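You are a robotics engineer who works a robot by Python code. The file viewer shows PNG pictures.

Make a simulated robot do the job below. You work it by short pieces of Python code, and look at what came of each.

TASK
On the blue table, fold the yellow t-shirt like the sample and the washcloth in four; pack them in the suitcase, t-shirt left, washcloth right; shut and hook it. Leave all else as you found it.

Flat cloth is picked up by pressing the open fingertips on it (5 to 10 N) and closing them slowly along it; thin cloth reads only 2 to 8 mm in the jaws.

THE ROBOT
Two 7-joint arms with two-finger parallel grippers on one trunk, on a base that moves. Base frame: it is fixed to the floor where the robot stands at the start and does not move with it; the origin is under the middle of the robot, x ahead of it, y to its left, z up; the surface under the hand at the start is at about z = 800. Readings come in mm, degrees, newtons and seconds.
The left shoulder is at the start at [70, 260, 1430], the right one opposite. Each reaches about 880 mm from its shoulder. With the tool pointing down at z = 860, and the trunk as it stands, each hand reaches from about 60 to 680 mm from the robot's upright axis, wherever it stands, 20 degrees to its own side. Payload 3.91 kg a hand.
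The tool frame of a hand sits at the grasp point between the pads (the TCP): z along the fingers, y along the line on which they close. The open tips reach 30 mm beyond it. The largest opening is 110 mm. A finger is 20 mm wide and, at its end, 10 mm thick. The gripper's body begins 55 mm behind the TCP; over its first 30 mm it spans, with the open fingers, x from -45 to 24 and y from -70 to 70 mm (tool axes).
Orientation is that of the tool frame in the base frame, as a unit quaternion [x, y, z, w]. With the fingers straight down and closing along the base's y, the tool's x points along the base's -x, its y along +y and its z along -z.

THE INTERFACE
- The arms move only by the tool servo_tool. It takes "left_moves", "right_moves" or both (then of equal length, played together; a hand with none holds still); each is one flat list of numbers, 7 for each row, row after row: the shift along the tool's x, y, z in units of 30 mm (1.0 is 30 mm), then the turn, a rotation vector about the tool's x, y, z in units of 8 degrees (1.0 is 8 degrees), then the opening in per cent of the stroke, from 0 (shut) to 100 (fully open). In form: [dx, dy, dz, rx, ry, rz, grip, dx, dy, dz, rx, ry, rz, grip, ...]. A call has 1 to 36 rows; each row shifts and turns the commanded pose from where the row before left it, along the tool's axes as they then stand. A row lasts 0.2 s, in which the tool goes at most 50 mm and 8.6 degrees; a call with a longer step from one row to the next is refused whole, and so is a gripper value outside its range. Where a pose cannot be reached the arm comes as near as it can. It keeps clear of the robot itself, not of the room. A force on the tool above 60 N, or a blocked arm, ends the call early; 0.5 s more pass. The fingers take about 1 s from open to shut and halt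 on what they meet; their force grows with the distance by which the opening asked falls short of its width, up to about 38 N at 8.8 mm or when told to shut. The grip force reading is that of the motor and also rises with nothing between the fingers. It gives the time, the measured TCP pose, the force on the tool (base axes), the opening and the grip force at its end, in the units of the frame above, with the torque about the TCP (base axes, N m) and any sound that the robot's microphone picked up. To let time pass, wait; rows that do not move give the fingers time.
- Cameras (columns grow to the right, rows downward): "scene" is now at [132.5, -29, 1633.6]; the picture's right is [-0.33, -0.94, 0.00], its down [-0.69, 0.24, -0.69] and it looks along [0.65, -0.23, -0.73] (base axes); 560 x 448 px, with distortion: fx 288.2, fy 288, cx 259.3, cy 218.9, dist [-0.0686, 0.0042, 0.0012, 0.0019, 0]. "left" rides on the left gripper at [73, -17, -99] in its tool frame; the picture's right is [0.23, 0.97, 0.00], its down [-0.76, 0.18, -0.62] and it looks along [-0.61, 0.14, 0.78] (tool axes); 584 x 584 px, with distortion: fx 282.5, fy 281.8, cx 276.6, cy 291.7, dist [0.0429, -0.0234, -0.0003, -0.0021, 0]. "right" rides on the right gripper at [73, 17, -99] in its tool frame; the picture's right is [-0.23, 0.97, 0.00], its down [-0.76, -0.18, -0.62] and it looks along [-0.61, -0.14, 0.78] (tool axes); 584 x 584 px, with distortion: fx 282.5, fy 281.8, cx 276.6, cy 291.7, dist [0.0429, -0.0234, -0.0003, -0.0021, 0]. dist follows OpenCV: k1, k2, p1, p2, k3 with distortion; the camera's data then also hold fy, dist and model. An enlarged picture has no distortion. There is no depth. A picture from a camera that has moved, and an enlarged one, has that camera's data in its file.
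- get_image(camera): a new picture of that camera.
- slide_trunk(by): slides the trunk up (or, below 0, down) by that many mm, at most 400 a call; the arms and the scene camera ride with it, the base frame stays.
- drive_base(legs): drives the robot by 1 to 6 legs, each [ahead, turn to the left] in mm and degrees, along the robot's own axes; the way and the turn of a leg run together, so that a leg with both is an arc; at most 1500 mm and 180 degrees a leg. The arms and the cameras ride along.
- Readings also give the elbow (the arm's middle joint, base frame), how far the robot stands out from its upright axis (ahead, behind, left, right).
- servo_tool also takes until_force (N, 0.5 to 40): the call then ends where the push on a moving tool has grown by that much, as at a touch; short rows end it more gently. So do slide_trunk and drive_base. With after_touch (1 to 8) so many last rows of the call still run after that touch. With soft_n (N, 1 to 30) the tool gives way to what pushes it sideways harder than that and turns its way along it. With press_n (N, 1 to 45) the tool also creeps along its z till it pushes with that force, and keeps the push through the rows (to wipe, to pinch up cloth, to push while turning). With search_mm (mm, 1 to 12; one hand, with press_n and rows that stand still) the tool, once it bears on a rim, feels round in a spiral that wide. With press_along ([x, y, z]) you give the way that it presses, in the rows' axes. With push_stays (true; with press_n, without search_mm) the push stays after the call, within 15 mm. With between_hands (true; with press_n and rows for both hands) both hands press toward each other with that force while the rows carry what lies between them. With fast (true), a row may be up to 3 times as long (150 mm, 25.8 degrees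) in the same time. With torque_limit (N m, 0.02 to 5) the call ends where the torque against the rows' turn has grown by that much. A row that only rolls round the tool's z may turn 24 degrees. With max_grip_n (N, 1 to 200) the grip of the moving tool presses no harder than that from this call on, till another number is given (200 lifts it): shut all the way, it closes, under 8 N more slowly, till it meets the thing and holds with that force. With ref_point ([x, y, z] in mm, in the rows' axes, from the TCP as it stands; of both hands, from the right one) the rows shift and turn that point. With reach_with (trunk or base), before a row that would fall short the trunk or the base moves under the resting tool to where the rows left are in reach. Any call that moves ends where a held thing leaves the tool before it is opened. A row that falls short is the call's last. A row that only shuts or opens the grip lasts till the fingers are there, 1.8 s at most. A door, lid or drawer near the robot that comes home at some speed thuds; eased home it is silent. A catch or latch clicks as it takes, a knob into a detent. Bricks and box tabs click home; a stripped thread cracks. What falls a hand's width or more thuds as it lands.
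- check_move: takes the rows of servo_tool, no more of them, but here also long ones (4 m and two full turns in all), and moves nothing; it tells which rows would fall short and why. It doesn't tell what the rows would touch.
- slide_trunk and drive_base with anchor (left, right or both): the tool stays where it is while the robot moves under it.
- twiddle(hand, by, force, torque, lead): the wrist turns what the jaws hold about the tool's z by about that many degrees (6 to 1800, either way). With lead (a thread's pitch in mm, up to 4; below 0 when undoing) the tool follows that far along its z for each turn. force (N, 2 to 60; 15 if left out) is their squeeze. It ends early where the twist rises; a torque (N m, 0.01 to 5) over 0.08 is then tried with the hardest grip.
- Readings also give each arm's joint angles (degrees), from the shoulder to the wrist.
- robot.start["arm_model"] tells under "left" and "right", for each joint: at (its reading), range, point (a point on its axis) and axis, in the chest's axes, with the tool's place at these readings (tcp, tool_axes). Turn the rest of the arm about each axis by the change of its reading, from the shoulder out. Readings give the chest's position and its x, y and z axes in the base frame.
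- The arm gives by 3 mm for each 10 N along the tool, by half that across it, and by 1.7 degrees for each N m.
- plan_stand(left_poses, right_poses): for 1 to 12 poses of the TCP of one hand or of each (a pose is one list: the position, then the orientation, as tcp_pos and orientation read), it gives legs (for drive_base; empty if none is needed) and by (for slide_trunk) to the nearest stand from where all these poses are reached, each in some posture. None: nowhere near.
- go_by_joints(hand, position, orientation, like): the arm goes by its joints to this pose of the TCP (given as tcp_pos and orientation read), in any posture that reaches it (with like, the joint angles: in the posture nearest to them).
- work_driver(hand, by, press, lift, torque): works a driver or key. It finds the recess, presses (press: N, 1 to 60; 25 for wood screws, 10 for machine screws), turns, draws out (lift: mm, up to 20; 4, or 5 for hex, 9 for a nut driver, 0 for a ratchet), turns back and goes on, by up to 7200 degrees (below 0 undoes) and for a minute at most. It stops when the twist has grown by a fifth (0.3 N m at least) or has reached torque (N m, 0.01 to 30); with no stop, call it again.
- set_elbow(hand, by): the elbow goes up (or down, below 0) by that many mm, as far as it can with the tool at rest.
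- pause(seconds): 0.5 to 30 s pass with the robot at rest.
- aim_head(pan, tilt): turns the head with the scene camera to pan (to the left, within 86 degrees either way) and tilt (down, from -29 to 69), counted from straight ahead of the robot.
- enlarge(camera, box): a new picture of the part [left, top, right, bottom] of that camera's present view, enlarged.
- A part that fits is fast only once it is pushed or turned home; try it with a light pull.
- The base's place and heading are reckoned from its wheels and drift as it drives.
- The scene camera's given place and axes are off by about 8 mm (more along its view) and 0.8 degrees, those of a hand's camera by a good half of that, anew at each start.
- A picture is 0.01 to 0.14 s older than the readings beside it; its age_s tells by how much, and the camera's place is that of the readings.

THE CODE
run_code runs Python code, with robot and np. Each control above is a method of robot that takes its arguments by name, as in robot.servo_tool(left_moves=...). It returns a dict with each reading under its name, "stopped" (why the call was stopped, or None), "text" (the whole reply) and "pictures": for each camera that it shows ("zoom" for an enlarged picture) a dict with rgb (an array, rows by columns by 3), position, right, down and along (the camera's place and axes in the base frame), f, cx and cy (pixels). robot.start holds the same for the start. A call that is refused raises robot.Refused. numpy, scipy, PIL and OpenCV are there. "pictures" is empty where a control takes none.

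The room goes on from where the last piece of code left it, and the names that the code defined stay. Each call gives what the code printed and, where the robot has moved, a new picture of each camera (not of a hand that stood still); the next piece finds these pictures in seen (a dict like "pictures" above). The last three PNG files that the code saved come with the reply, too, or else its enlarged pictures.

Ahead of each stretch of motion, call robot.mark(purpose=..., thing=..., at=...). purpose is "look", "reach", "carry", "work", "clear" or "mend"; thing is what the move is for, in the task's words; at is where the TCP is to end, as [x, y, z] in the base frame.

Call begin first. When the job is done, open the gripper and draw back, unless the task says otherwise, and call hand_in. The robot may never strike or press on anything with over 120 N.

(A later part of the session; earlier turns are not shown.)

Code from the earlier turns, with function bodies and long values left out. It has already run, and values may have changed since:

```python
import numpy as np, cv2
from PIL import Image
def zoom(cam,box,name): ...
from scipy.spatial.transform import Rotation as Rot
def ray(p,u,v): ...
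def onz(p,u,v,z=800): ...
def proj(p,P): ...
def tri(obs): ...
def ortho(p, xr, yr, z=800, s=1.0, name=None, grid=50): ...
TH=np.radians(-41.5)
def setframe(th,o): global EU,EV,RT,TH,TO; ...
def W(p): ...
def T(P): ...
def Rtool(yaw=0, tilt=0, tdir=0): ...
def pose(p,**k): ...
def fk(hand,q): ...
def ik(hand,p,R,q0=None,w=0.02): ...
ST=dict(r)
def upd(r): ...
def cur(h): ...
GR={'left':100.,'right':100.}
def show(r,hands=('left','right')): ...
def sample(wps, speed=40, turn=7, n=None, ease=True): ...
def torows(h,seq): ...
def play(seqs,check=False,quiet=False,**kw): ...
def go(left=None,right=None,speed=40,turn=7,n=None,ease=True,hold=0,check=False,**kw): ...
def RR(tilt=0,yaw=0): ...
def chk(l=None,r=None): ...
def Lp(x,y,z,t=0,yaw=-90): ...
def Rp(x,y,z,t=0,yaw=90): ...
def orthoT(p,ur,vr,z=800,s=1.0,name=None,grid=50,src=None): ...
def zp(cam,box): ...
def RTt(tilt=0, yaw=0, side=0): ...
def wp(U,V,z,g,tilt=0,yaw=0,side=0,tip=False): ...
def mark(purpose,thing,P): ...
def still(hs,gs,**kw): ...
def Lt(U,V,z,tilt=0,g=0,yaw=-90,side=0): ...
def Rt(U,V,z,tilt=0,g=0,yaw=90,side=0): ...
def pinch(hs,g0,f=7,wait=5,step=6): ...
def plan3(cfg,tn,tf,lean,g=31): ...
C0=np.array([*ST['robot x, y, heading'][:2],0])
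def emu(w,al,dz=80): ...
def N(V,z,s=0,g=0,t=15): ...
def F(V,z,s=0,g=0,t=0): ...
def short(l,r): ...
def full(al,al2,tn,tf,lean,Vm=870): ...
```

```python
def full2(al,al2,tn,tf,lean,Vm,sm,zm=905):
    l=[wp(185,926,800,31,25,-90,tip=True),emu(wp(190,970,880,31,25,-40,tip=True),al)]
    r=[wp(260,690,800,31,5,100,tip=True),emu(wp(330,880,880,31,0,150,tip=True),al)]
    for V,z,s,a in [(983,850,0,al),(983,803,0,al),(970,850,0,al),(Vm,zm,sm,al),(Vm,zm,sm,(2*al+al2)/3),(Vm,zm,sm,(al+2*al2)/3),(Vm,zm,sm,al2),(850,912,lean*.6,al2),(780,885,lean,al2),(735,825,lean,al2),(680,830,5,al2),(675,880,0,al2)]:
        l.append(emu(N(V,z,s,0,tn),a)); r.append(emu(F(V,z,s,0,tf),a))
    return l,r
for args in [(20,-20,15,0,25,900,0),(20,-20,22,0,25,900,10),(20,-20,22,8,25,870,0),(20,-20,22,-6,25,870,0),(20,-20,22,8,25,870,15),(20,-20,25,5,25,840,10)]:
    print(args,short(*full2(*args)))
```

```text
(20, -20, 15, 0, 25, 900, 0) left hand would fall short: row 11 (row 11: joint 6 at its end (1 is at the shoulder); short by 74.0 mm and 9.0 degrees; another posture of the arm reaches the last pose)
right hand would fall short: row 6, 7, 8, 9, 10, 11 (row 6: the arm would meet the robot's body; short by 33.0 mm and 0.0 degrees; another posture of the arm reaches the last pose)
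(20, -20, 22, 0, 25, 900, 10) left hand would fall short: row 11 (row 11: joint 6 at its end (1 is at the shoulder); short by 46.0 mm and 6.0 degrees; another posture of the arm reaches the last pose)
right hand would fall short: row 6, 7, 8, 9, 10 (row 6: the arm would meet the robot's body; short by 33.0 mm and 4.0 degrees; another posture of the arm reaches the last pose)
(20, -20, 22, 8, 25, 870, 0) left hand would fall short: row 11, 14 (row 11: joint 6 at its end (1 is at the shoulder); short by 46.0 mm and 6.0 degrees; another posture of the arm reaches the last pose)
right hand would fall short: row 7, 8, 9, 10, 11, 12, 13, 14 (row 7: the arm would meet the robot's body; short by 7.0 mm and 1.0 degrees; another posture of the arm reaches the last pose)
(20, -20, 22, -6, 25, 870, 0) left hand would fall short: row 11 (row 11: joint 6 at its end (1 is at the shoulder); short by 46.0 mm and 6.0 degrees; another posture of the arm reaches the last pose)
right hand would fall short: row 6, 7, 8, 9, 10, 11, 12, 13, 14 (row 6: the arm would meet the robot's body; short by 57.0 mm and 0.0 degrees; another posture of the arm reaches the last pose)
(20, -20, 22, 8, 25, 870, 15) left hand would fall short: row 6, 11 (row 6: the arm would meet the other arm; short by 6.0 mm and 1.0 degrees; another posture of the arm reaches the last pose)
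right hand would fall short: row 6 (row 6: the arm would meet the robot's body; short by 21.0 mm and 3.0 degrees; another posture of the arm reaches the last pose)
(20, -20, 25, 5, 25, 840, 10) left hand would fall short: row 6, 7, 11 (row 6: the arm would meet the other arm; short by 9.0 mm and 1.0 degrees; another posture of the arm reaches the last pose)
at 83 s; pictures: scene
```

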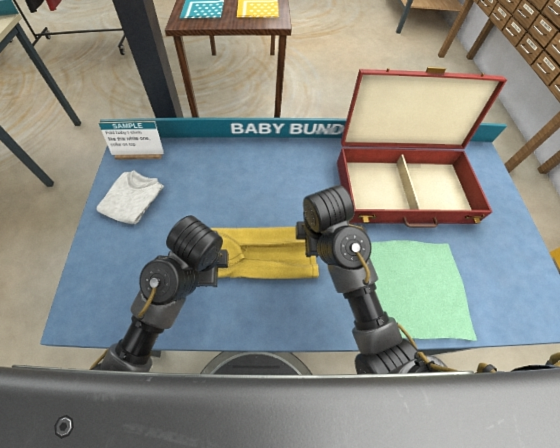

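```python
mark('reach','yellow t-shirt',W([253,974,850]))
r=upd(robot.slide_trunk(by=80))
r=upd(robot.drive_base(legs=[[-80,-90],[398,0],[80,90]]))
show(r); print(r['robot x, y, heading'], T([*r['robot x, y, heading'][:2],0]))
```

```text
t 95.1 stopped: None
left T [169.32 529.4  977.7 ] z [ 0.13 -0.   -0.99] y [ 0.99 -0.01  0.13] F [-0.41  0.17  0.1 ] gap 31.1 gf 0.1 q [-0.4, 1.0, -28.8, 118.3, -8.4, -110.8, -53.3] elb [-100.55  684.12 1051.  ]
right T [234.64 291.97 971.6 ] z [ 0.1   0.   -0.99] y [-0.99  0.   -0.1 ] F [-0.07 -0.07  0.  ] gap 31.2 gf 0.0 q [6.7, -0.8, -20.9, 108.6, -0.9, -109.5, -68.8] elb [ -58.69  187.07 1057.  ]
[] chest [-199.08  432.98 1429.5 ]
[474.4, 171.2, -42.4] [-197.71  436.87    0.  ]
at 95 s; pictures: scene, right, left
```

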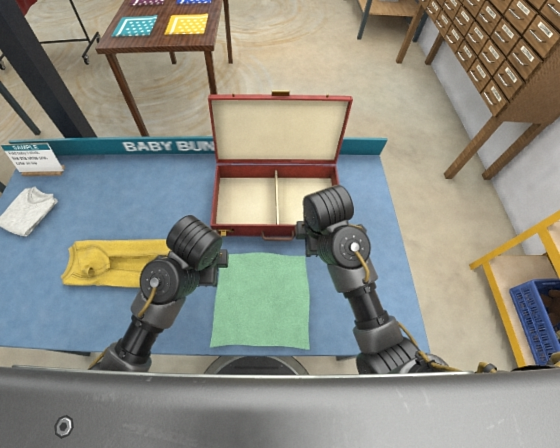

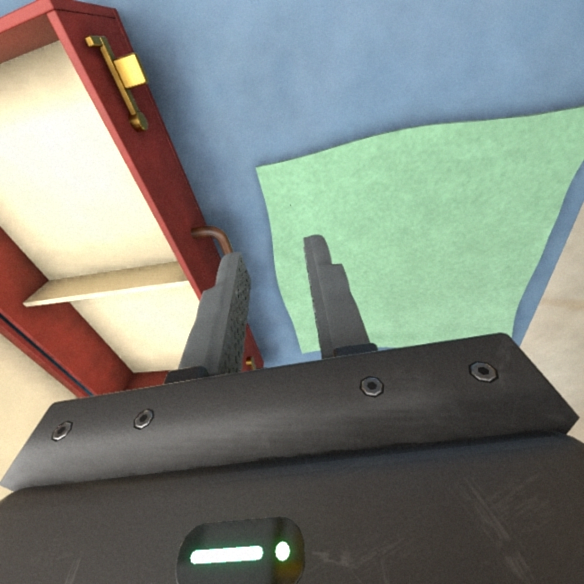

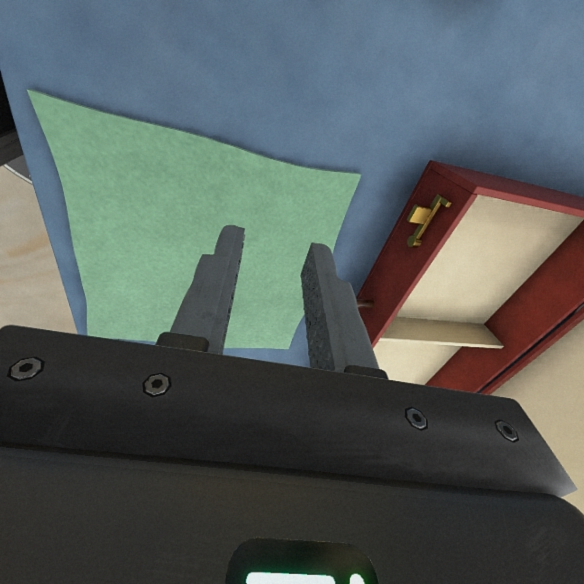

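```python
s10,L10,R10=seen['scene'],seen['left'],seen['right']
z10=zp('scene',[40,150,400,370]); orthoT(z10,(-50,620),(100,1100),z=803,s=1.2,name='o4')
zsh=zoom('scene',[50,220,160,308],'za')
hkL=zoom('left',[385,170,475,260],'hkL'); hkR=zoom('right',[60,10,190,140],'hkR')
lid10=zp('scene',[195,80,370,220])
a=orthoT(zsh,(140,360),(780,1080),z=806,s=2.5,grid=20,name='o5')
```

```text
at 95 s; pictures: hkL.png, hkR.png, o5.png
```

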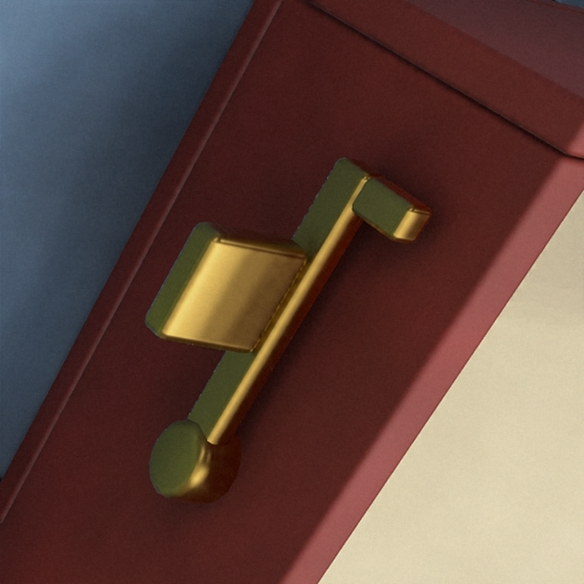

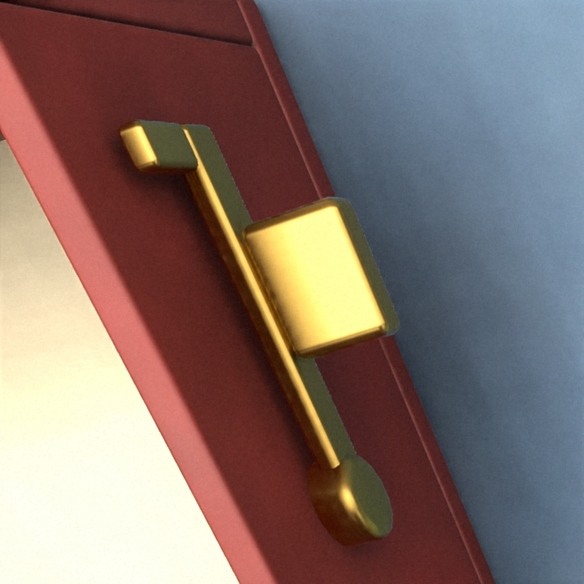

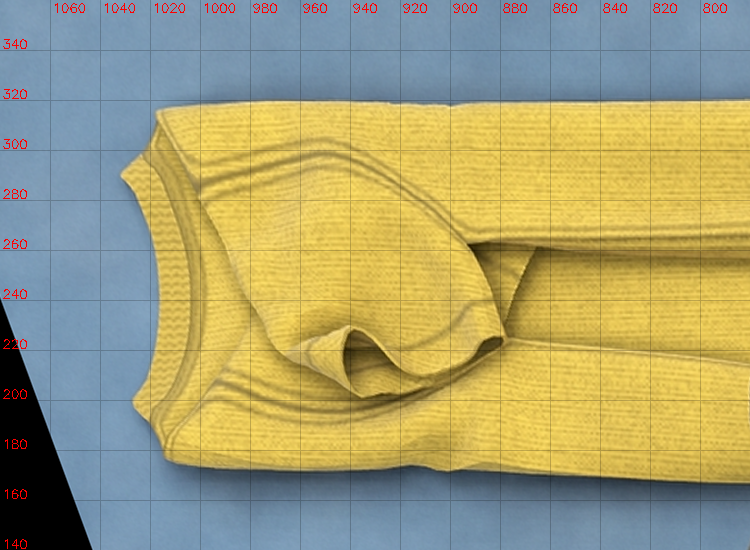

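View /workdir/runs/start0/o4.png

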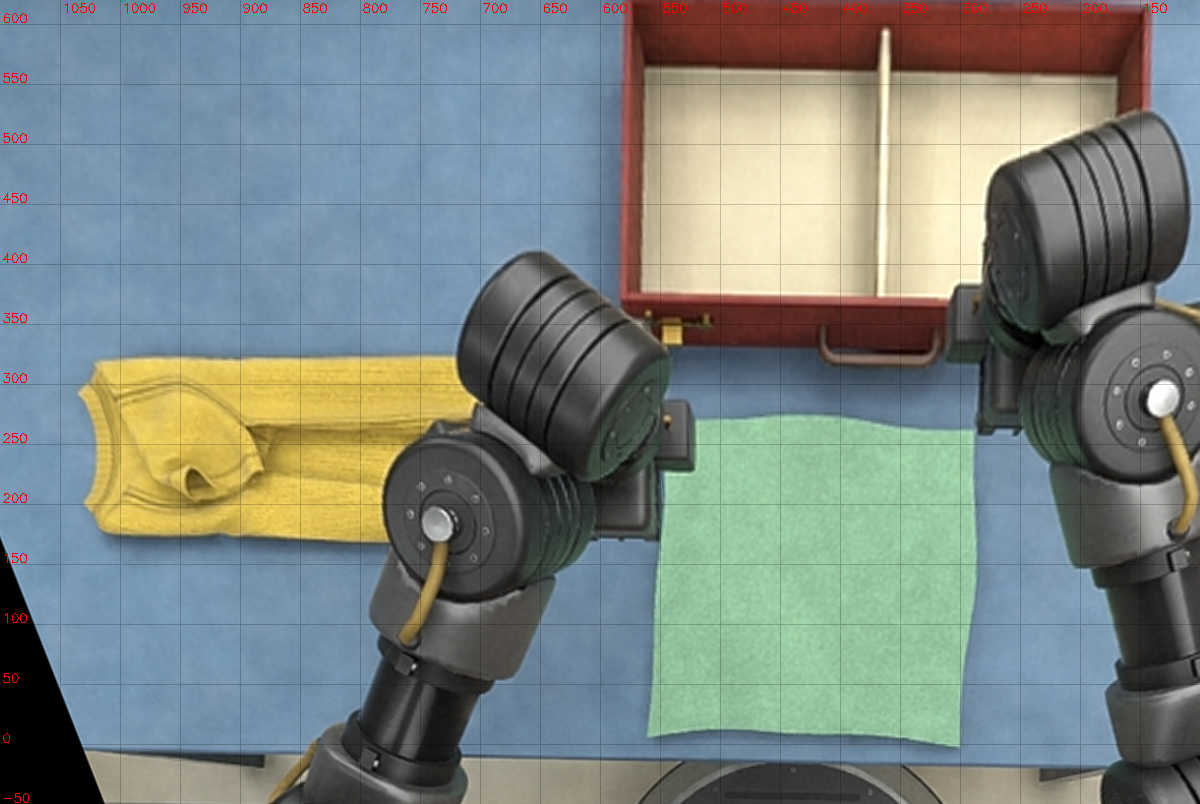

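```python
for mid in ([wp(215,760,900,38,14,-60,tip=True)],[wp(215,760,890,38,18,-75,tip=True)],[wp(215,800,880,38,10,-85,tip=True)]):
    lw=mid+[wp(252,982,850,44,0,0,tip=True)]
    c=go(lw,check=True)
    if 'every row' in c['text']: break
if 'every row' in c['text']:
    mark('reach','yellow t-shirt',W([252,982,834]))
    r=go(lw)
    L11=robot.get_image(camera='left')['pictures']['left']
    zsh=zp('scene',[50,220,220,310])
    a=orthoT(L11,(140,360),(880,1080),z=805,s=3,grid=20); b=orthoT(zsh,(140,360),(640,880),z=805,s=3,grid=20)
    Image.fromarray(np.hstack([a,b])).save('o4.png')
```

```text
17 rows: every row is in reach
t 99.0 stopped: None
left T [251.52 982.65 879.  ] z [ 0. -0. -1.] y [-0.  1. -0.] F [-0.02 -0.28  0.3 ] gap 48.1 gf 0.0 q [18.1, 12.7, 32.0, 69.9, 23.6, -92.0, -56.7] elb [  14.3   789.73 1090.  ]
["left joints allow a turn about the tool's z of: [240.0, -350.0]"] chest [-198.71  433.31 1429.4 ]
at 99 s; pictures: scene, left, o4.png
```

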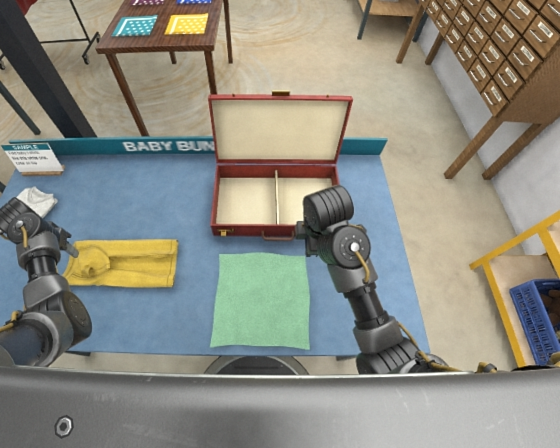

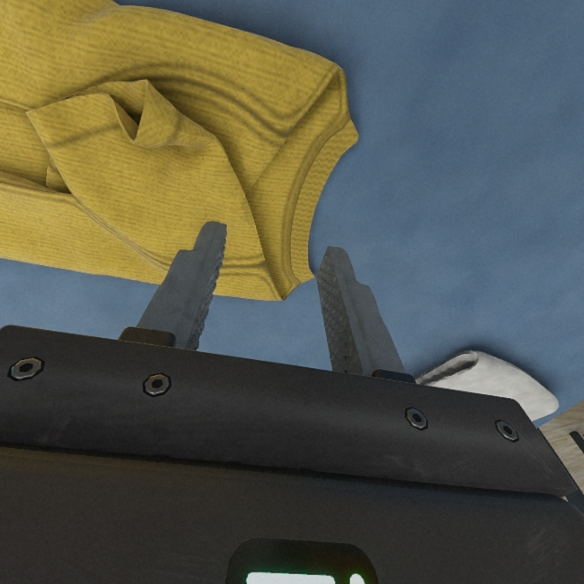

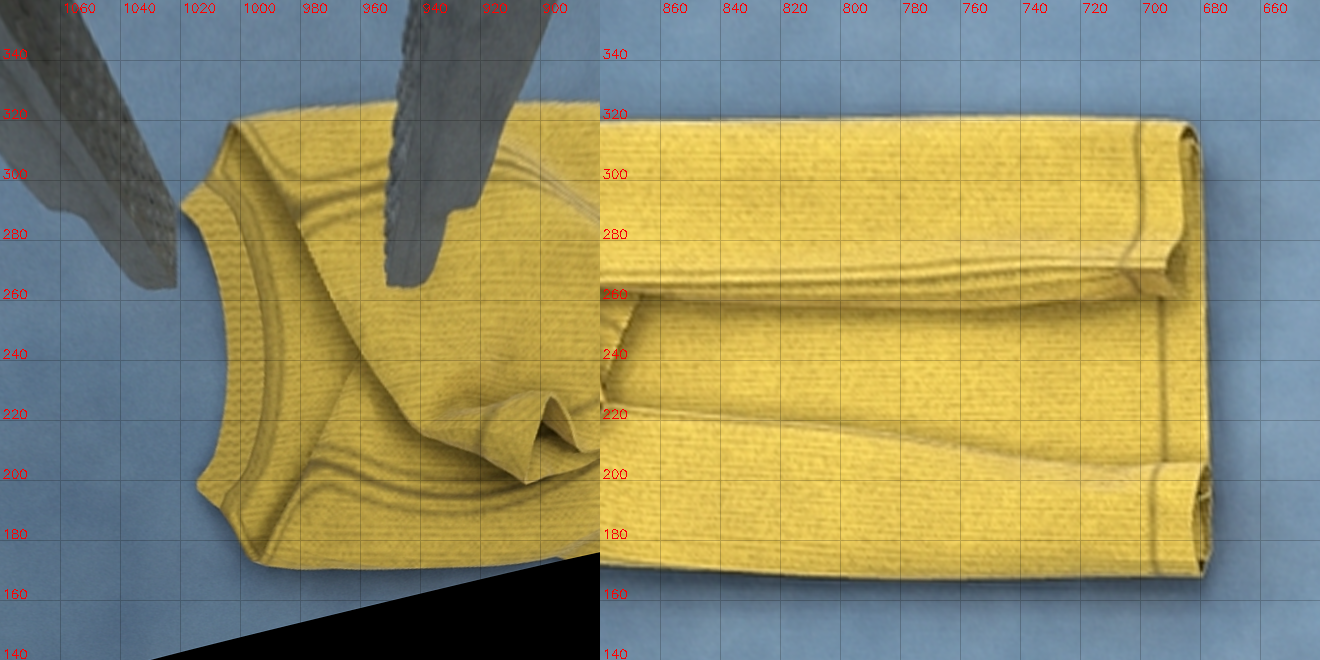

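```python
mark('reach','yellow t-shirt',W([248,975,836]))
r=go([wp(248,971,813,41,0,0,-8,tip=True)],speed=18,turn=4)
r=pinch(['left'],41,f=7,wait=5)
zoom('left',[170,120,400,350],'zb');za=zoom('scene',[40,220,200,310],'za')
```

```text
t 100.3 stopped: None
left T [248.54 974.54 843.  ] z [-0.   -0.14 -0.99] y [ 0.    0.99 -0.14] F [ 0.13 -0.15 -0.1 ] gap 45.1 gf 0.1 q [22.4, 11.8, 41.5, 58.9, 19.0, -88.7, -60.6] elb [  36.88  788.35 1100.  ]
["left joints allow a turn about the tool's z of: [290.0, -350.0]"] chest [-198.55  433.59 1429.4 ]
t 105.1 stopped: None
left T [248.66 972.91 834.  ] z [ 0.   -0.14 -0.99] y [ 0.    0.99 -0.14] F [-0.72 -0.24  8.2 ] gap 3.5 gf 35.1 q [23.1, 11.9, 42.8, 56.3, 18.1, -86.5, -60.7] elb [  40.45  788.84 1102.  ]
["left joints allow a turn about the tool's z of: [290.0, -340.0]"] chest [-199.62  432.24 1429.5 ]
at 105 s; pictures: scene, left, zb.png, za.png
```

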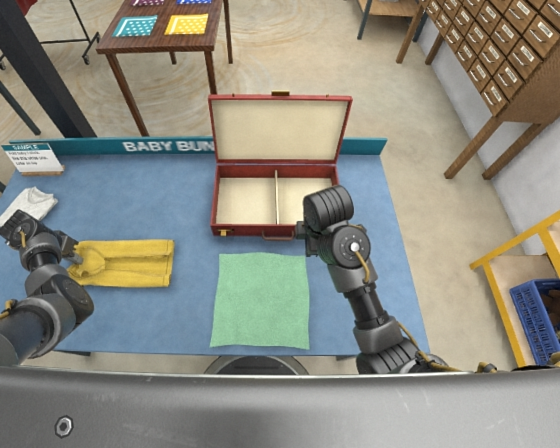

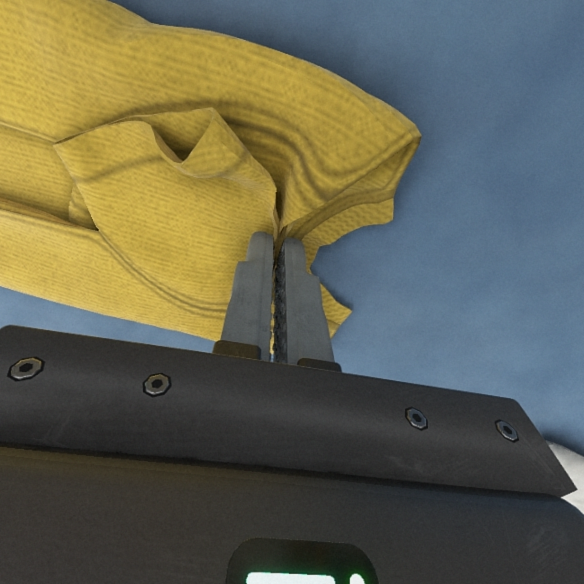

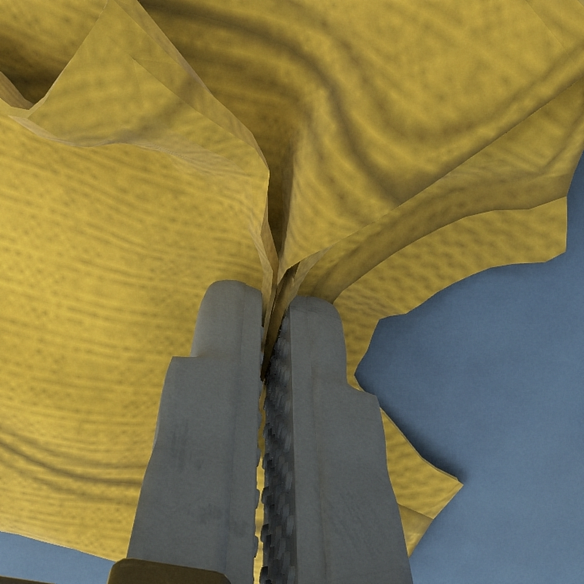

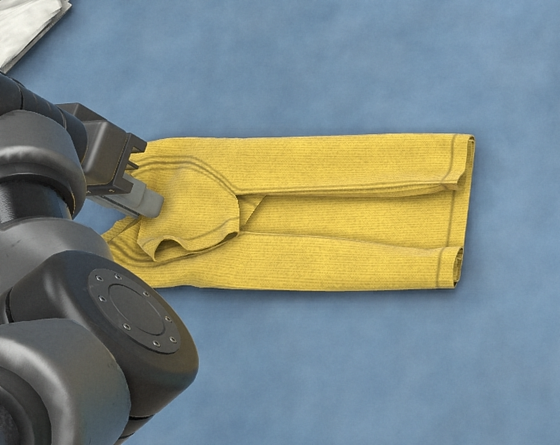

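```python
def arc3(t,ln):
    return [wp(248,V,z,0,tt,0,s,tip=True) for V,z,s,tt in [(965,825,-6,0),(945,865,0,t*.5),(905,900,8,t),(855,912,ln*.45,t),(800,893,ln*.7,t),(765,860,ln*.9,t*.7),(748,830,ln,t*.5)]]
for t,ln in [(0,35),(6,35),(12,35),(12,28),(18,30)]:
    lw=arc3(t,ln); print(t,ln); c=go(lw,speed=22,turn=5,check=True)
    if 'every row' in c['text']: break
if 'every row' in c['text']:
    mark('work','yellow t-shirt',lw[-1][0])
    r=go(lw,speed=22,turn=5)
    zoom('left',[100,50,450,400],'zb');za=zoom('scene',[60,210,220,310],'za')
```

```text
0 35
17 rows: every row is in reach
t 111.4 stopped: None
left T [248.28 730.51 849.8 ] z [-0.01  0.57 -0.82] y [-0.    0.82  0.57] F [0.03 0.42 0.  ] gap 3.5 gf 35.5 q [61.7, 10.8, -122.5, 65.5, -78.7, -26.5, 160.6] elb [ 199.27  733.08 1236.  ]
["left joints allow a turn about the tool's z of: [340.0, -10.0]"] chest [-198.47  433.65 1428.7 ]
at 112 s; pictures: scene, left, zb.png, za.png
```

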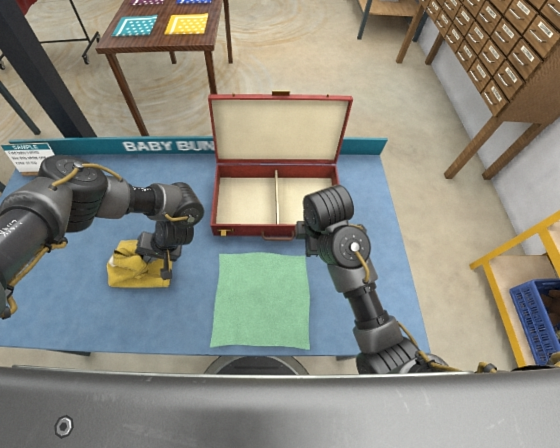

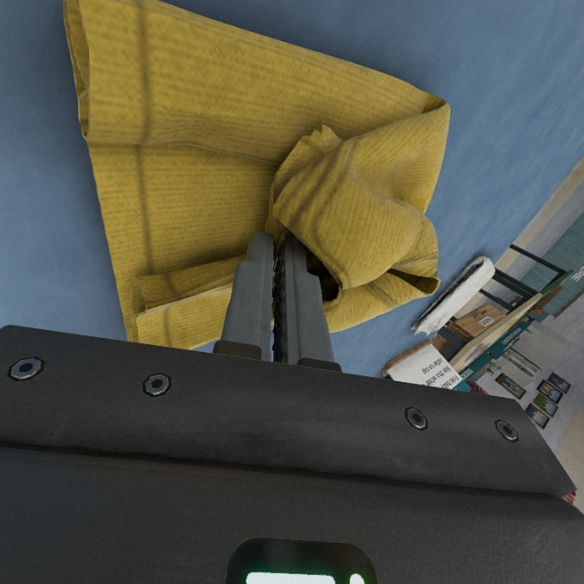

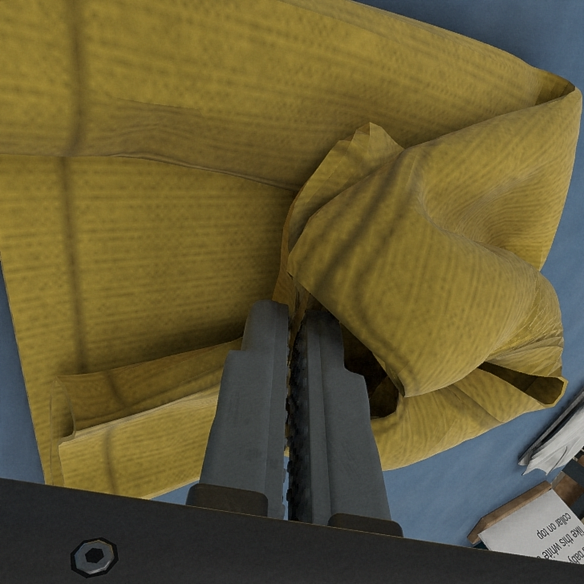

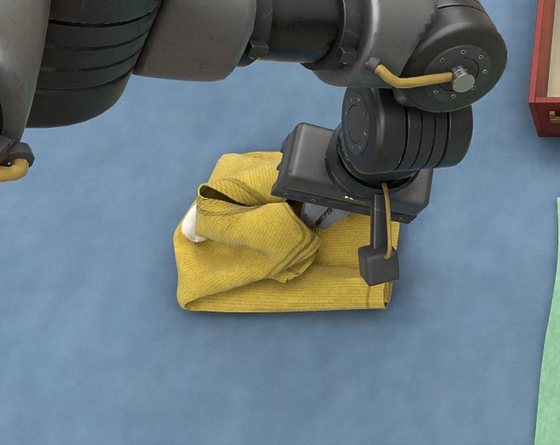

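```python
lw=[wp(248,V,z,0,0,0,s,tip=True) for V,z,s in [(765,865,30),(800,897,24),(860,915,15),(915,900,6),(958,860,-3),(978,825,-6),(980,811,-6)]]
c=go(lw,speed=24,turn=5,check=True)
if 'every row' in c['text']:
    mark('mend','yellow t-shirt',lw[-1][0])
    r=go(lw,speed=24,turn=5)
    za=zoom('scene',[40,210,200,310],'za')
```

```text
16 rows: every row is in reach
t 115.4 stopped: None
left T [248.57 983.11 841.9 ] z [-0.   -0.1  -0.99] y [ 0.    0.99 -0.1 ] F [-0.08 -0.21  0.3 ] gap 3.5 gf 35.5 q [58.7, 51.4, -114.8, 55.1, -36.5, 14.3, 103.5] elb [  93.19  967.68 1284.1 ]
["left joints allow a turn about the tool's z of: [290.0, -350.0]"] chest [-198.55  433.59 1429.5 ]
at 115 s; pictures: scene, left, za.png
```

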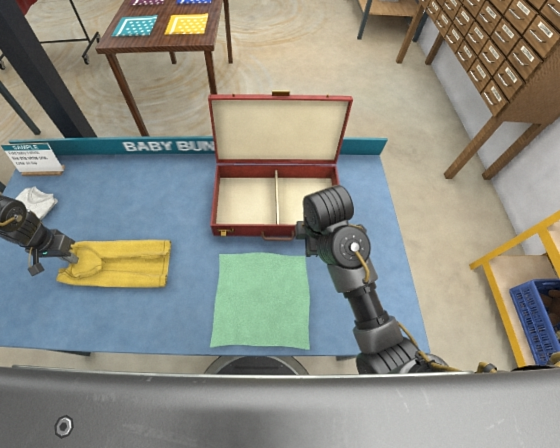

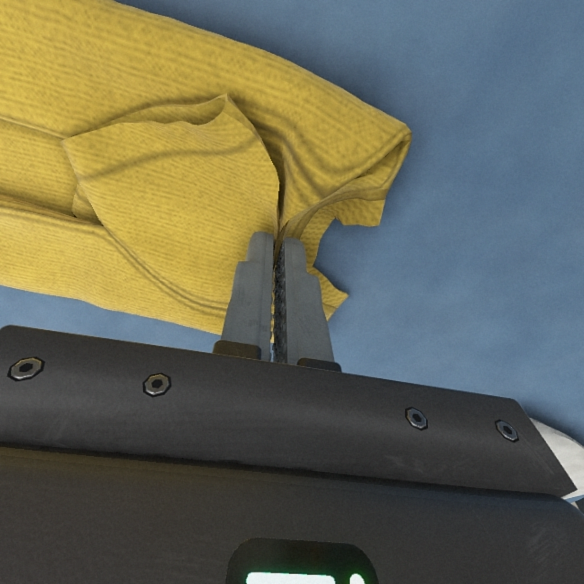

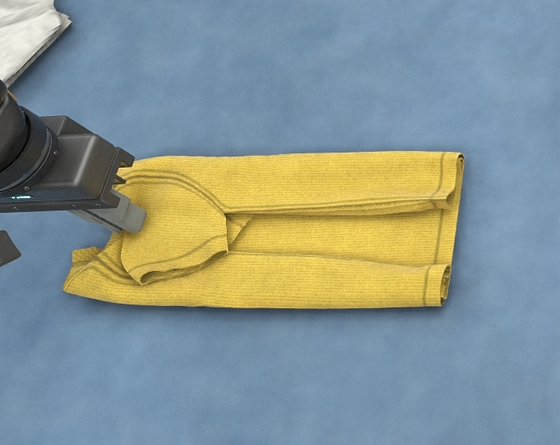

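```python
mark('mend','yellow t-shirt',W([248,1005,880]))
rows=[[0,0,0,0,0,0,0]]*3+[[0,4.2/30,0,0,0,0,g] for g in (12,20,28,35,42)]+[[0,0,0,0,0,0,42]]
r=upd(robot.servo_tool(left_moves=[float(x) for row in rows for x in row],press_n=4)); GR['left']=42; show(r,['left'])
p=T(cur('left')[0])
lw=[wp(248,p[1]-2,835,42,0,0,-4,tip=True),wp(244,950,865,35,0,-10,0,tip=True),wp(236,800,865,10,0,-30,0,tip=True),wp(232,720,850,0,0,-40,0,tip=True)]
c=go(lw,check=True)
```

```text
t 117.6 stopped: None
left T [ 248.84 1003.78  839.2 ] z [-0.   -0.1  -0.99] y [ 0.    0.99 -0.1 ] F [-0.02 -0.28  0.  ] gap 46.4 gf 0.0 q [57.6, 50.3, -115.2, 49.0, -36.1, 18.7, 101.0] elb [  93.59  962.7  1277.  ]
["left joints allow a turn about the tool's z of: [290.0, -350.0]"] chest [-198.61  433.66 1429.5 ]
10 rows: every row is in reach
at 118 s; pictures: scene, left
```

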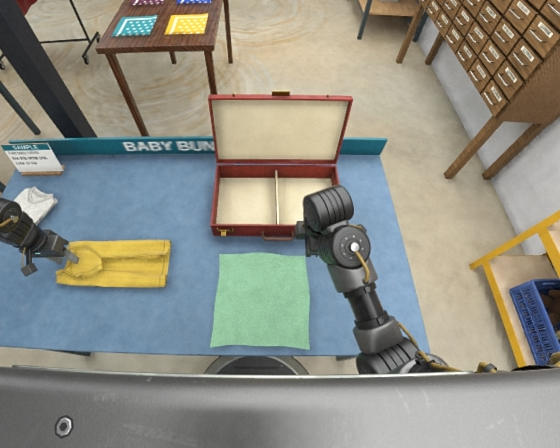

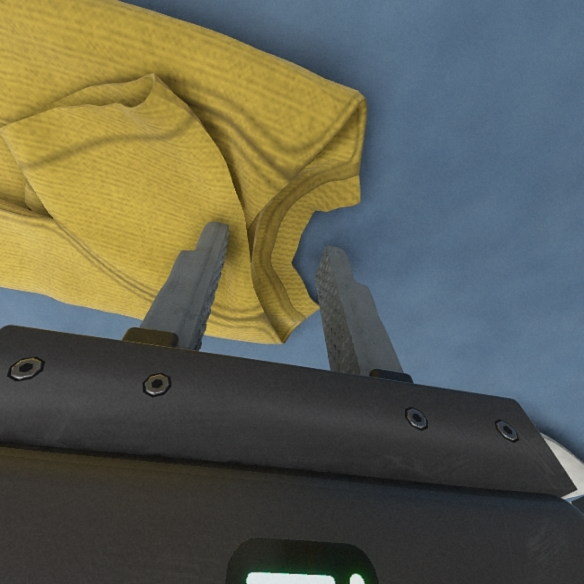

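```python
L12=robot.get_image(camera='left')['pictures']['left']
zb=zoom('left',[170,60,450,360],'zb')
zsh=zp('scene',[40,220,200,310])
a=orthoT(L12,(140,360),(900,1080),z=805,s=3,grid=20); b=orthoT(zsh,(140,360),(660,900),z=805,s=3,grid=20)
Image.fromarray(np.hstack([a,b])).save('o4.png')
```

```text
at 118 s; pictures: zb.png, o4.png
```

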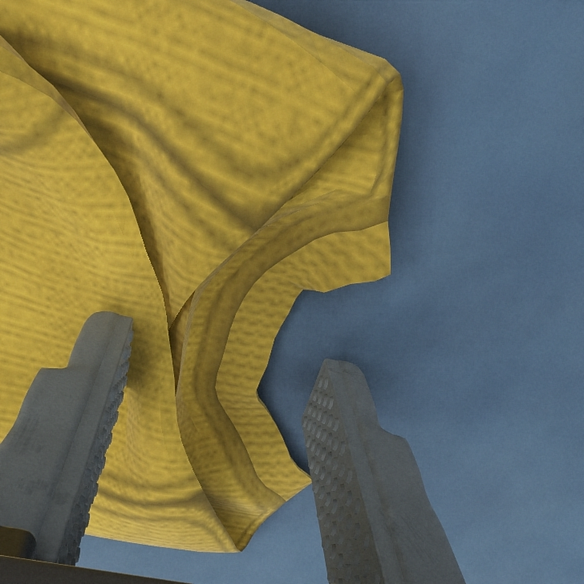

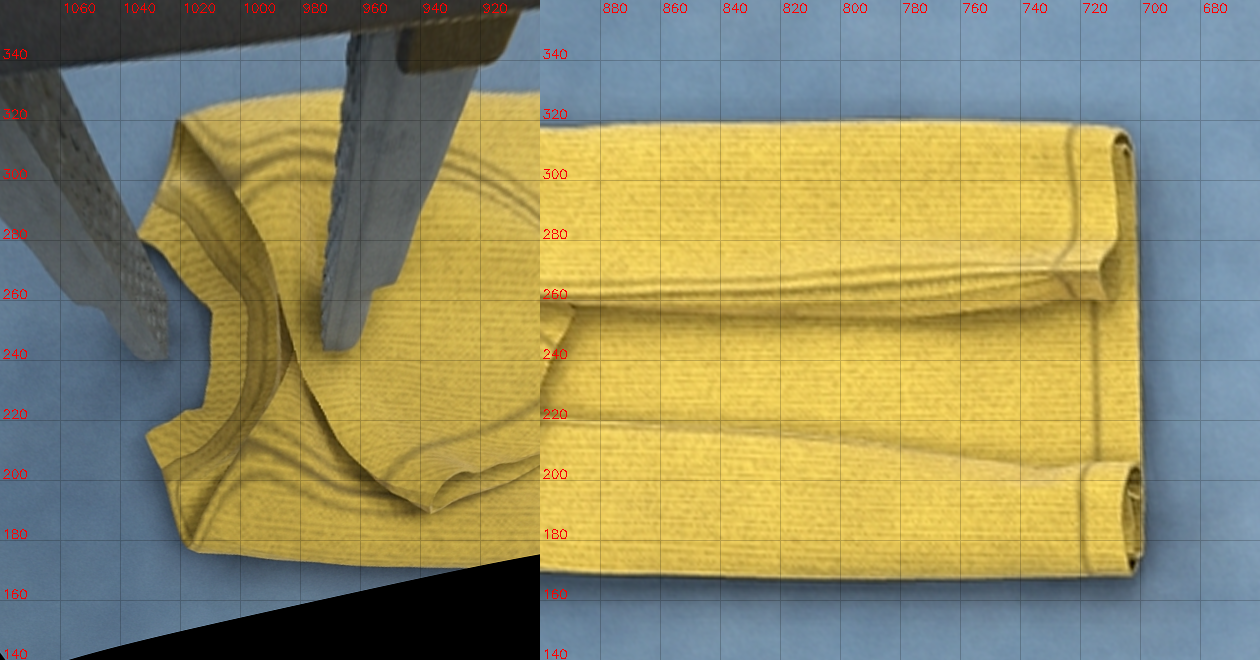

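```python
mark('mend','yellow t-shirt',W([246,995,834]))
r=go([wp(247,994,820,36,0,0,-6,tip=True),wp(246,983,817,31,0,0,-6,tip=True),wp(246,982,807,31,0,0,-6,tip=True)],speed=10,quiet=True)
rows=[[0,0,0,0,0,0,31]]*5+[[0,2.6/30,0,0,0,0,g] for g in (35.5,40,44.5,49)]+[[0,0,0,0,0,0,49]]
r=upd(robot.servo_tool(left_moves=[float(x) for row in rows for x in row],press_n=4)); GR['left']=49; show(r,['left'])
zb=zoom('left',[170,60,450,360],'zb')
```

```text
t 121.5 stopped: None
left T [246.09 994.67 835.2 ] z [ 0.01 -0.1  -1.  ] y [ 0.   1.  -0.1] F [ 0.39 -1.65  4.9 ] gap 53.9 gf 0.1 q [56.7, 50.9, -113.5, 51.3, -35.9, 15.9, 101.5] elb [  90.19  965.03 1276.  ]
["left joints allow a turn about the tool's z of: [290.0, -350.0]"] chest [-198.97  432.41 1429.5 ]
at 121 s; pictures: scene, left, zb.png
```

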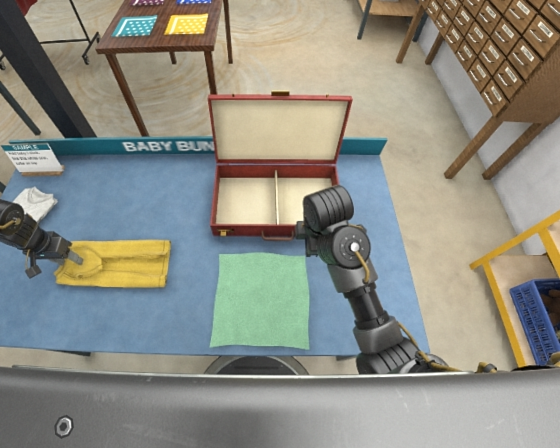

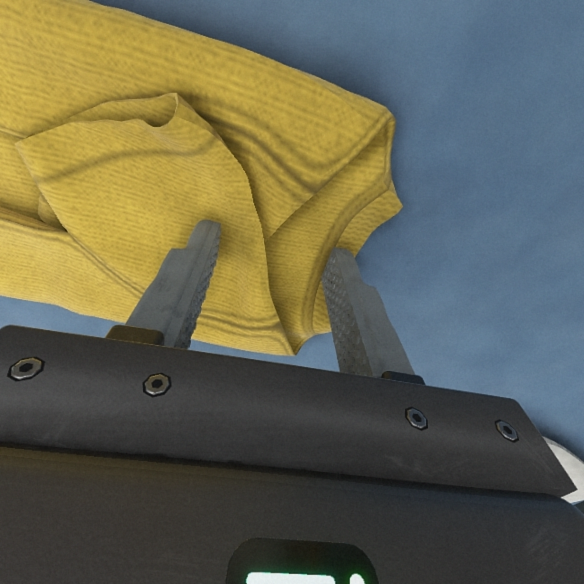

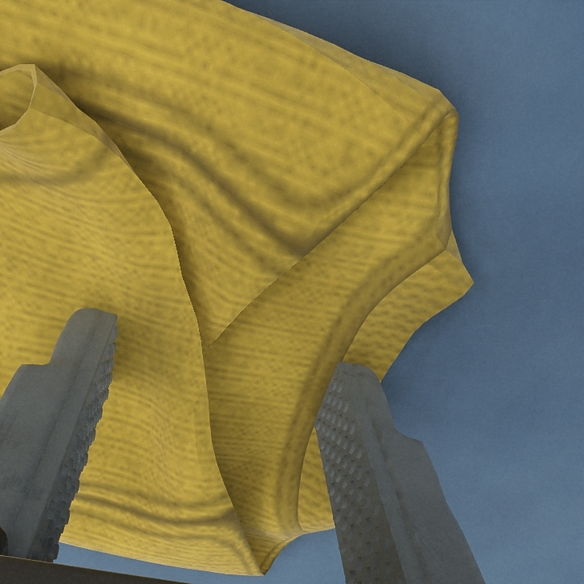

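```python
lw=[wp(246,993,835,49,0,0,-5,tip=True),wp(244,950,865,40,0,-8,0,tip=True),wp(239,790,865,10,0,-32,0,tip=True),wp(237,716,840,0,0,-45,0,tip=True),wp(237,713,808,0,0,-45,0,tip=True)]
dr=[wp(237-147*k,713-38*k,803,0,0,-45-34*k,0,tip=True) for k in np.linspace(0,1,5)]
c=go(lw,check=True); print(short(lw+dr,None))
if 'every row' in c['text']:
    mark('mend','yellow t-shirt',lw[-1][0])
    r=go(lw,speed=35)
```

```text
11 rows: every row is in reach
every row is in reach
t 124.3 stopped: None
left T [236.55 713.58 836.9 ] z [-0. -0. -1.] y [ 0.7   0.71 -0.  ] F [-0.02 -0.28 -0.1 ] gap 0.0 gf 26.0 q [63.0, 32.8, -117.6, 84.1, -45.3, -18.1, 95.5] elb [ 167.29  870.34 1265.  ]
["left joints allow a turn about the tool's z of: [280.0, -90.0]"] chest [-198.36  433.22 1429.3 ]
at 124 s; pictures: scene, left
```

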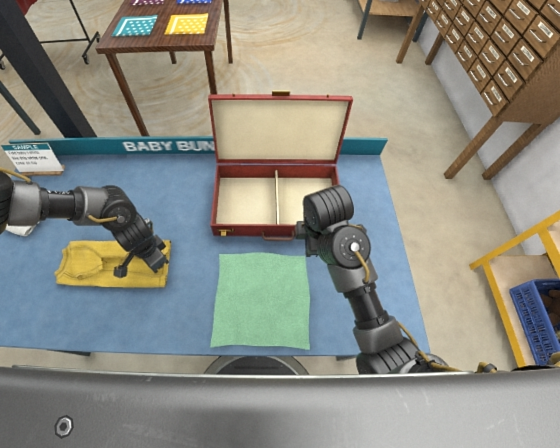

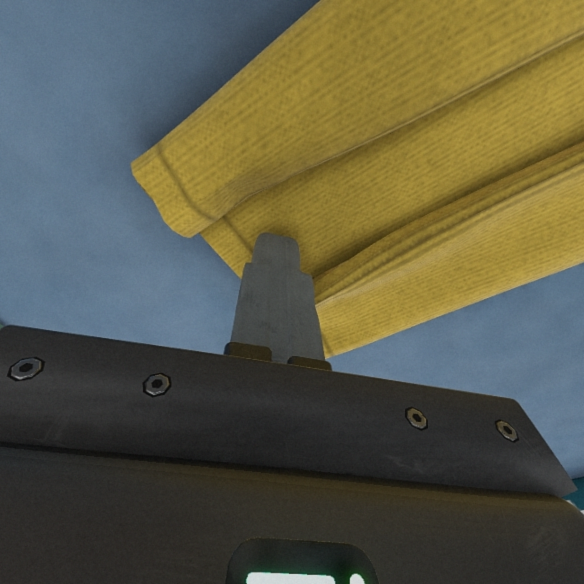

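```python
z0=T(cur('left')[0])[2]
v=np.r_[0.4,0.8,np.ones(10),0.8,0.4]; ks=np.cumsum(v)/v.sum()
seq=[(*cur('left'),0)]*5+[wp(236.5-146*k,713.5-38*k,z0,0,0,-45-34*k) for k in ks]
mark('mend','yellow t-shirt',seq[-1][0])
r=play({'left':seq},press_n=4)
za=zp('scene',[60,230,260,370]); orthoT(za,(-30,400),(520,1020),z=805,s=1.8,name='o4');
```

```text
t 128.5 stopped: None
left T [ 90.52 676.11 832.5 ] z [ 0.   -0.01 -1.  ] y [0.98 0.19 0.  ] F [1.36 0.27 3.9 ] gap 0.0 gf 25.9 q [57.3, 33.3, -125.3, 106.0, -41.3, -39.5, 75.3] elb [ 145.63  875.21 1236.  ]
["left joints allow a turn about the tool's z of: [250.0, -110.0]"] chest [-198.64  433.24 1429.3 ]
at 129 s; pictures: scene, left, o4.png
```

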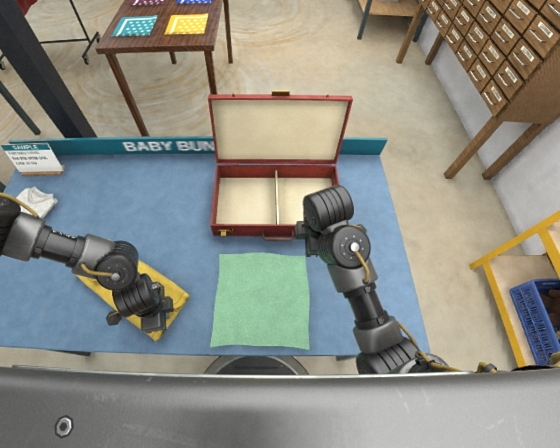

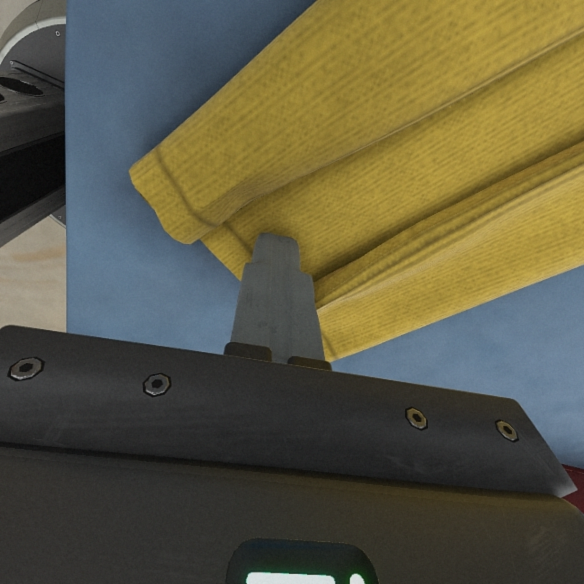

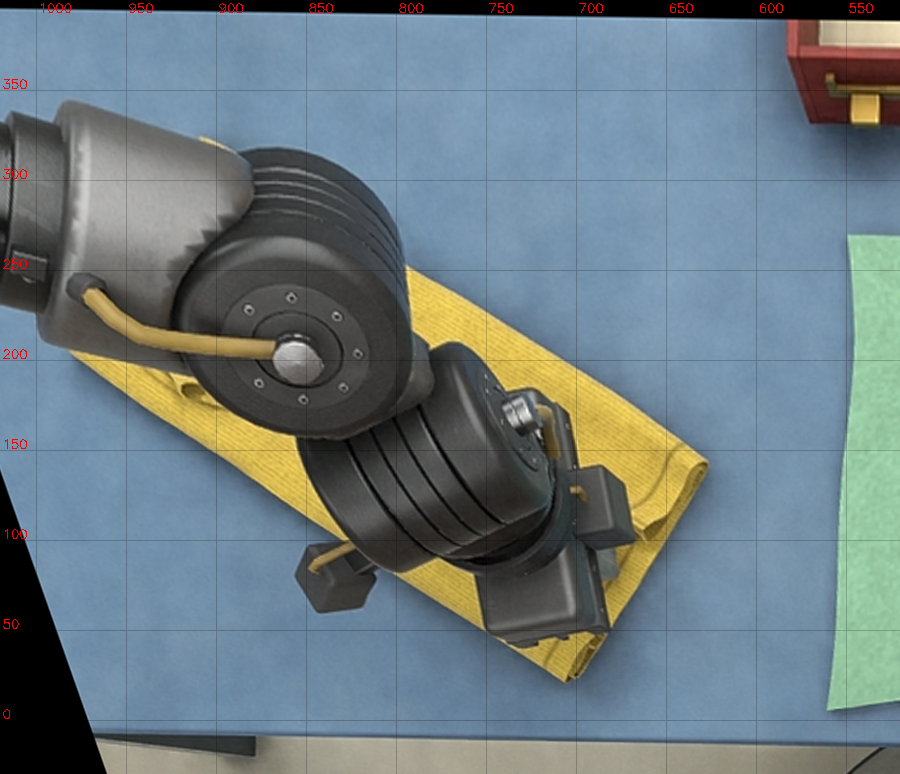

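```python
SH=np.array([85.,658]); SA=57.
def sp(s,b,z,g,tilt=0,yaw=0,side=0):
    a=np.radians(SA); U,V=SH+s*np.array([np.cos(a),np.sin(a)])+b*np.array([-np.sin(a),np.cos(a)])
    R=Rot.from_matrix(RT)*Rot.from_euler('z',SA,degrees=True)*Rot.from_euler('x',side,degrees=True)*RR(tilt,yaw)
    return (W([U,V,z])-R.apply([0,0,30.]),R,g)
def emu2(w,U,V,hd,dz):
    # pose as it would be relative to the robot standing at table (U,V), heading hd, trunk moved by dz
    x,y,h=ST['robot x, y, heading']; C=np.array([x,y,0]); Q=Rot.from_euler('z',h-(np.degrees(TH)+hd),degrees=True)
    return (C+Q.apply(w[0]-W([U,V,0]))-[0,0,dz],Q*w[1],w[2])
def foldpath(sd=6,tl=30):
    P=[(316,850,0,31),(316,803,0,0),(300,865,5,0),(250,915,14,0),(187,930,20,0),(110,895,tl-3,0),(67,828,tl,0),(20,828,10,28),(12,880,10,28)]
    return [sp(s,52,z,g,t,-90,-sd) for s,z,t,g in P],[sp(s,-52,z,g,t,90,sd) for s,z,t,g in P]
l,r_=foldpath()
up=wp(90,676,880,0,0,-90,tip=True)
for U,V,hd,dz in [(-166,447,48,-100),(-150,455,48,-60),(-135,462,49,0),(-166,447,45,-100)]:
    print(U,V,hd,dz,short([up]+[emu2(w,U,V,hd,dz) for w in l],[(*cur('right'),31)]+[emu2(w,U,V,hd,dz) for w in r_]))
```

```text
-166 447 48 -100 every row is in reach
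-150 455 48 -60 right hand would fall short: row 5 (row 5: the arm would meet the robot's body; short by 37.0 mm and 4.0 degrees; another posture of the arm reaches the last pose)
-135 462 49 0 left hand would fall short: row 3 (row 3: joint 3 at its end (1 is at the shoulder); short by 24.0 mm and 0.0 degrees; another posture of the arm reaches the last pose)
right hand would fall short: row 3 (row 3: the arm is stretched; short by 31.0 mm and 0.0 degrees; another posture of the arm reaches the last pose)
-166 447 45 -100 right hand would fall short: row 2, 3, 4, 5 (row 2: the arm would meet the robot's body; short by 90.0 mm and 6.0 degrees; another posture of the arm reaches the last pose)
at 129 s; pictures: scene
```

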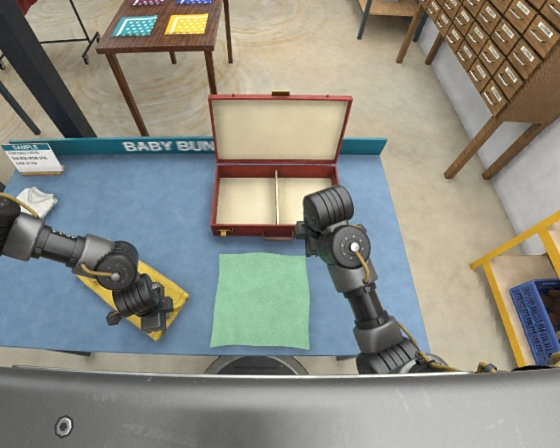

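```python
for U,V,hd,dz in [(-166,447,50,-100),(-166,447,52,-100),(-166,447,55,-100),(-160,452,51,-90),(-172,444,51,-100),(-155,453,52,-100)]:
    print(U,V,hd,dz,short([up]+[emu2(w,U,V,hd,dz) for w in l],[(*cur('right'),31)]+[emu2(w,U,V,hd,dz) for w in r_]))
```

```text
-166 447 50 -100 every row is in reach
-166 447 52 -100 left hand would fall short: row 3 (row 3: joint 3 at its end (1 is at the shoulder); short by 18.0 mm and 0.0 degrees; another posture of the arm reaches the last pose)
-166 447 55 -100 left hand would fall short: row 2, 3 (row 2: joint 2, 3 at its end (1 is at the shoulder); short by 4.0 mm and 0.0 degrees; another posture of the arm reaches the last pose)
-160 452 51 -90 every row is in reach
-172 444 51 -100 left hand would fall short: row 3 (row 3: joint 3 at its end (1 is at the shoulder); short by 22.0 mm and 0.0 degrees; another posture of the arm reaches the last pose)
-155 453 52 -100 every row is in reach
at 129 s; pictures: scene
```

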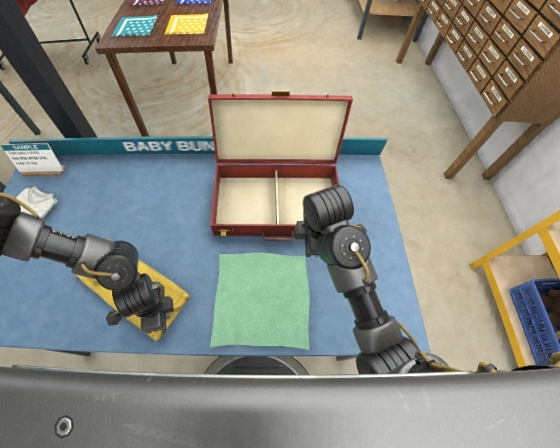

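```python
mark('mend','yellow t-shirt',W([100,680,940]))
r=go([wp(91,676,840,5,0,-80,tip=True),wp(130,670,920,31,0,-86,tip=True)],speed=30)
r=upd(robot.drive_base(legs=[[46,52]]))
show(r); print(r['robot x, y, heading'], T([*r['robot x, y, heading'][:2],0]))
za=zp('scene',[170,170,350,340]); orthoT(za,(-30,400),(560,1040),z=805,s=1.8,name='o4');
```

```text
t 130.2 stopped: None
left T [129.84 669.25 948.4 ] z [-0.    0.01 -1.  ] y [ 1.    0.07 -0.  ] F [-0.15 -0.13 -0.1 ] gap 34.1 gf 0.1 q [73.3, 33.5, -122.4, 121.7, -59.9, -32.7, 88.0] elb [ 188.81  874.7  1319.  ]
["left joints allow a turn about the tool's z of: [260.0, -80.0]"] chest [-198.48  433.51 1429.6 ]
t 133.2 stopped: None
left T [-146.38  855.6   948.6 ] z [-0.01 -0.   -1.  ] y [ 0.55  0.83 -0.  ] F [ 0.07  0.07 -0.2 ] gap 34.1 gf 0.0 q [73.3, 33.5, -122.4, 121.7, -60.0, -32.8, 88.1] elb [-274.31 1028.41 1319.  ]
right T [216.95 709.33 971.5 ] z [ 0.06  0.08 -0.99] y [-0.61 -0.79 -0.11] F [ 0.27 -0.3  -0.2 ] gap 31.2 gf 0.1 q [6.7, -0.8, -20.9, 108.6, -0.9, -109.5, -68.8] elb [ 120.88  412.7  1057.  ]
[] chest [-159.13  451.37 1429.6 ]
[511.1, 155.6, 10.3] [-159.89  449.5     0.  ]
at 133 s; pictures: scene, right, left, o4.png
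```

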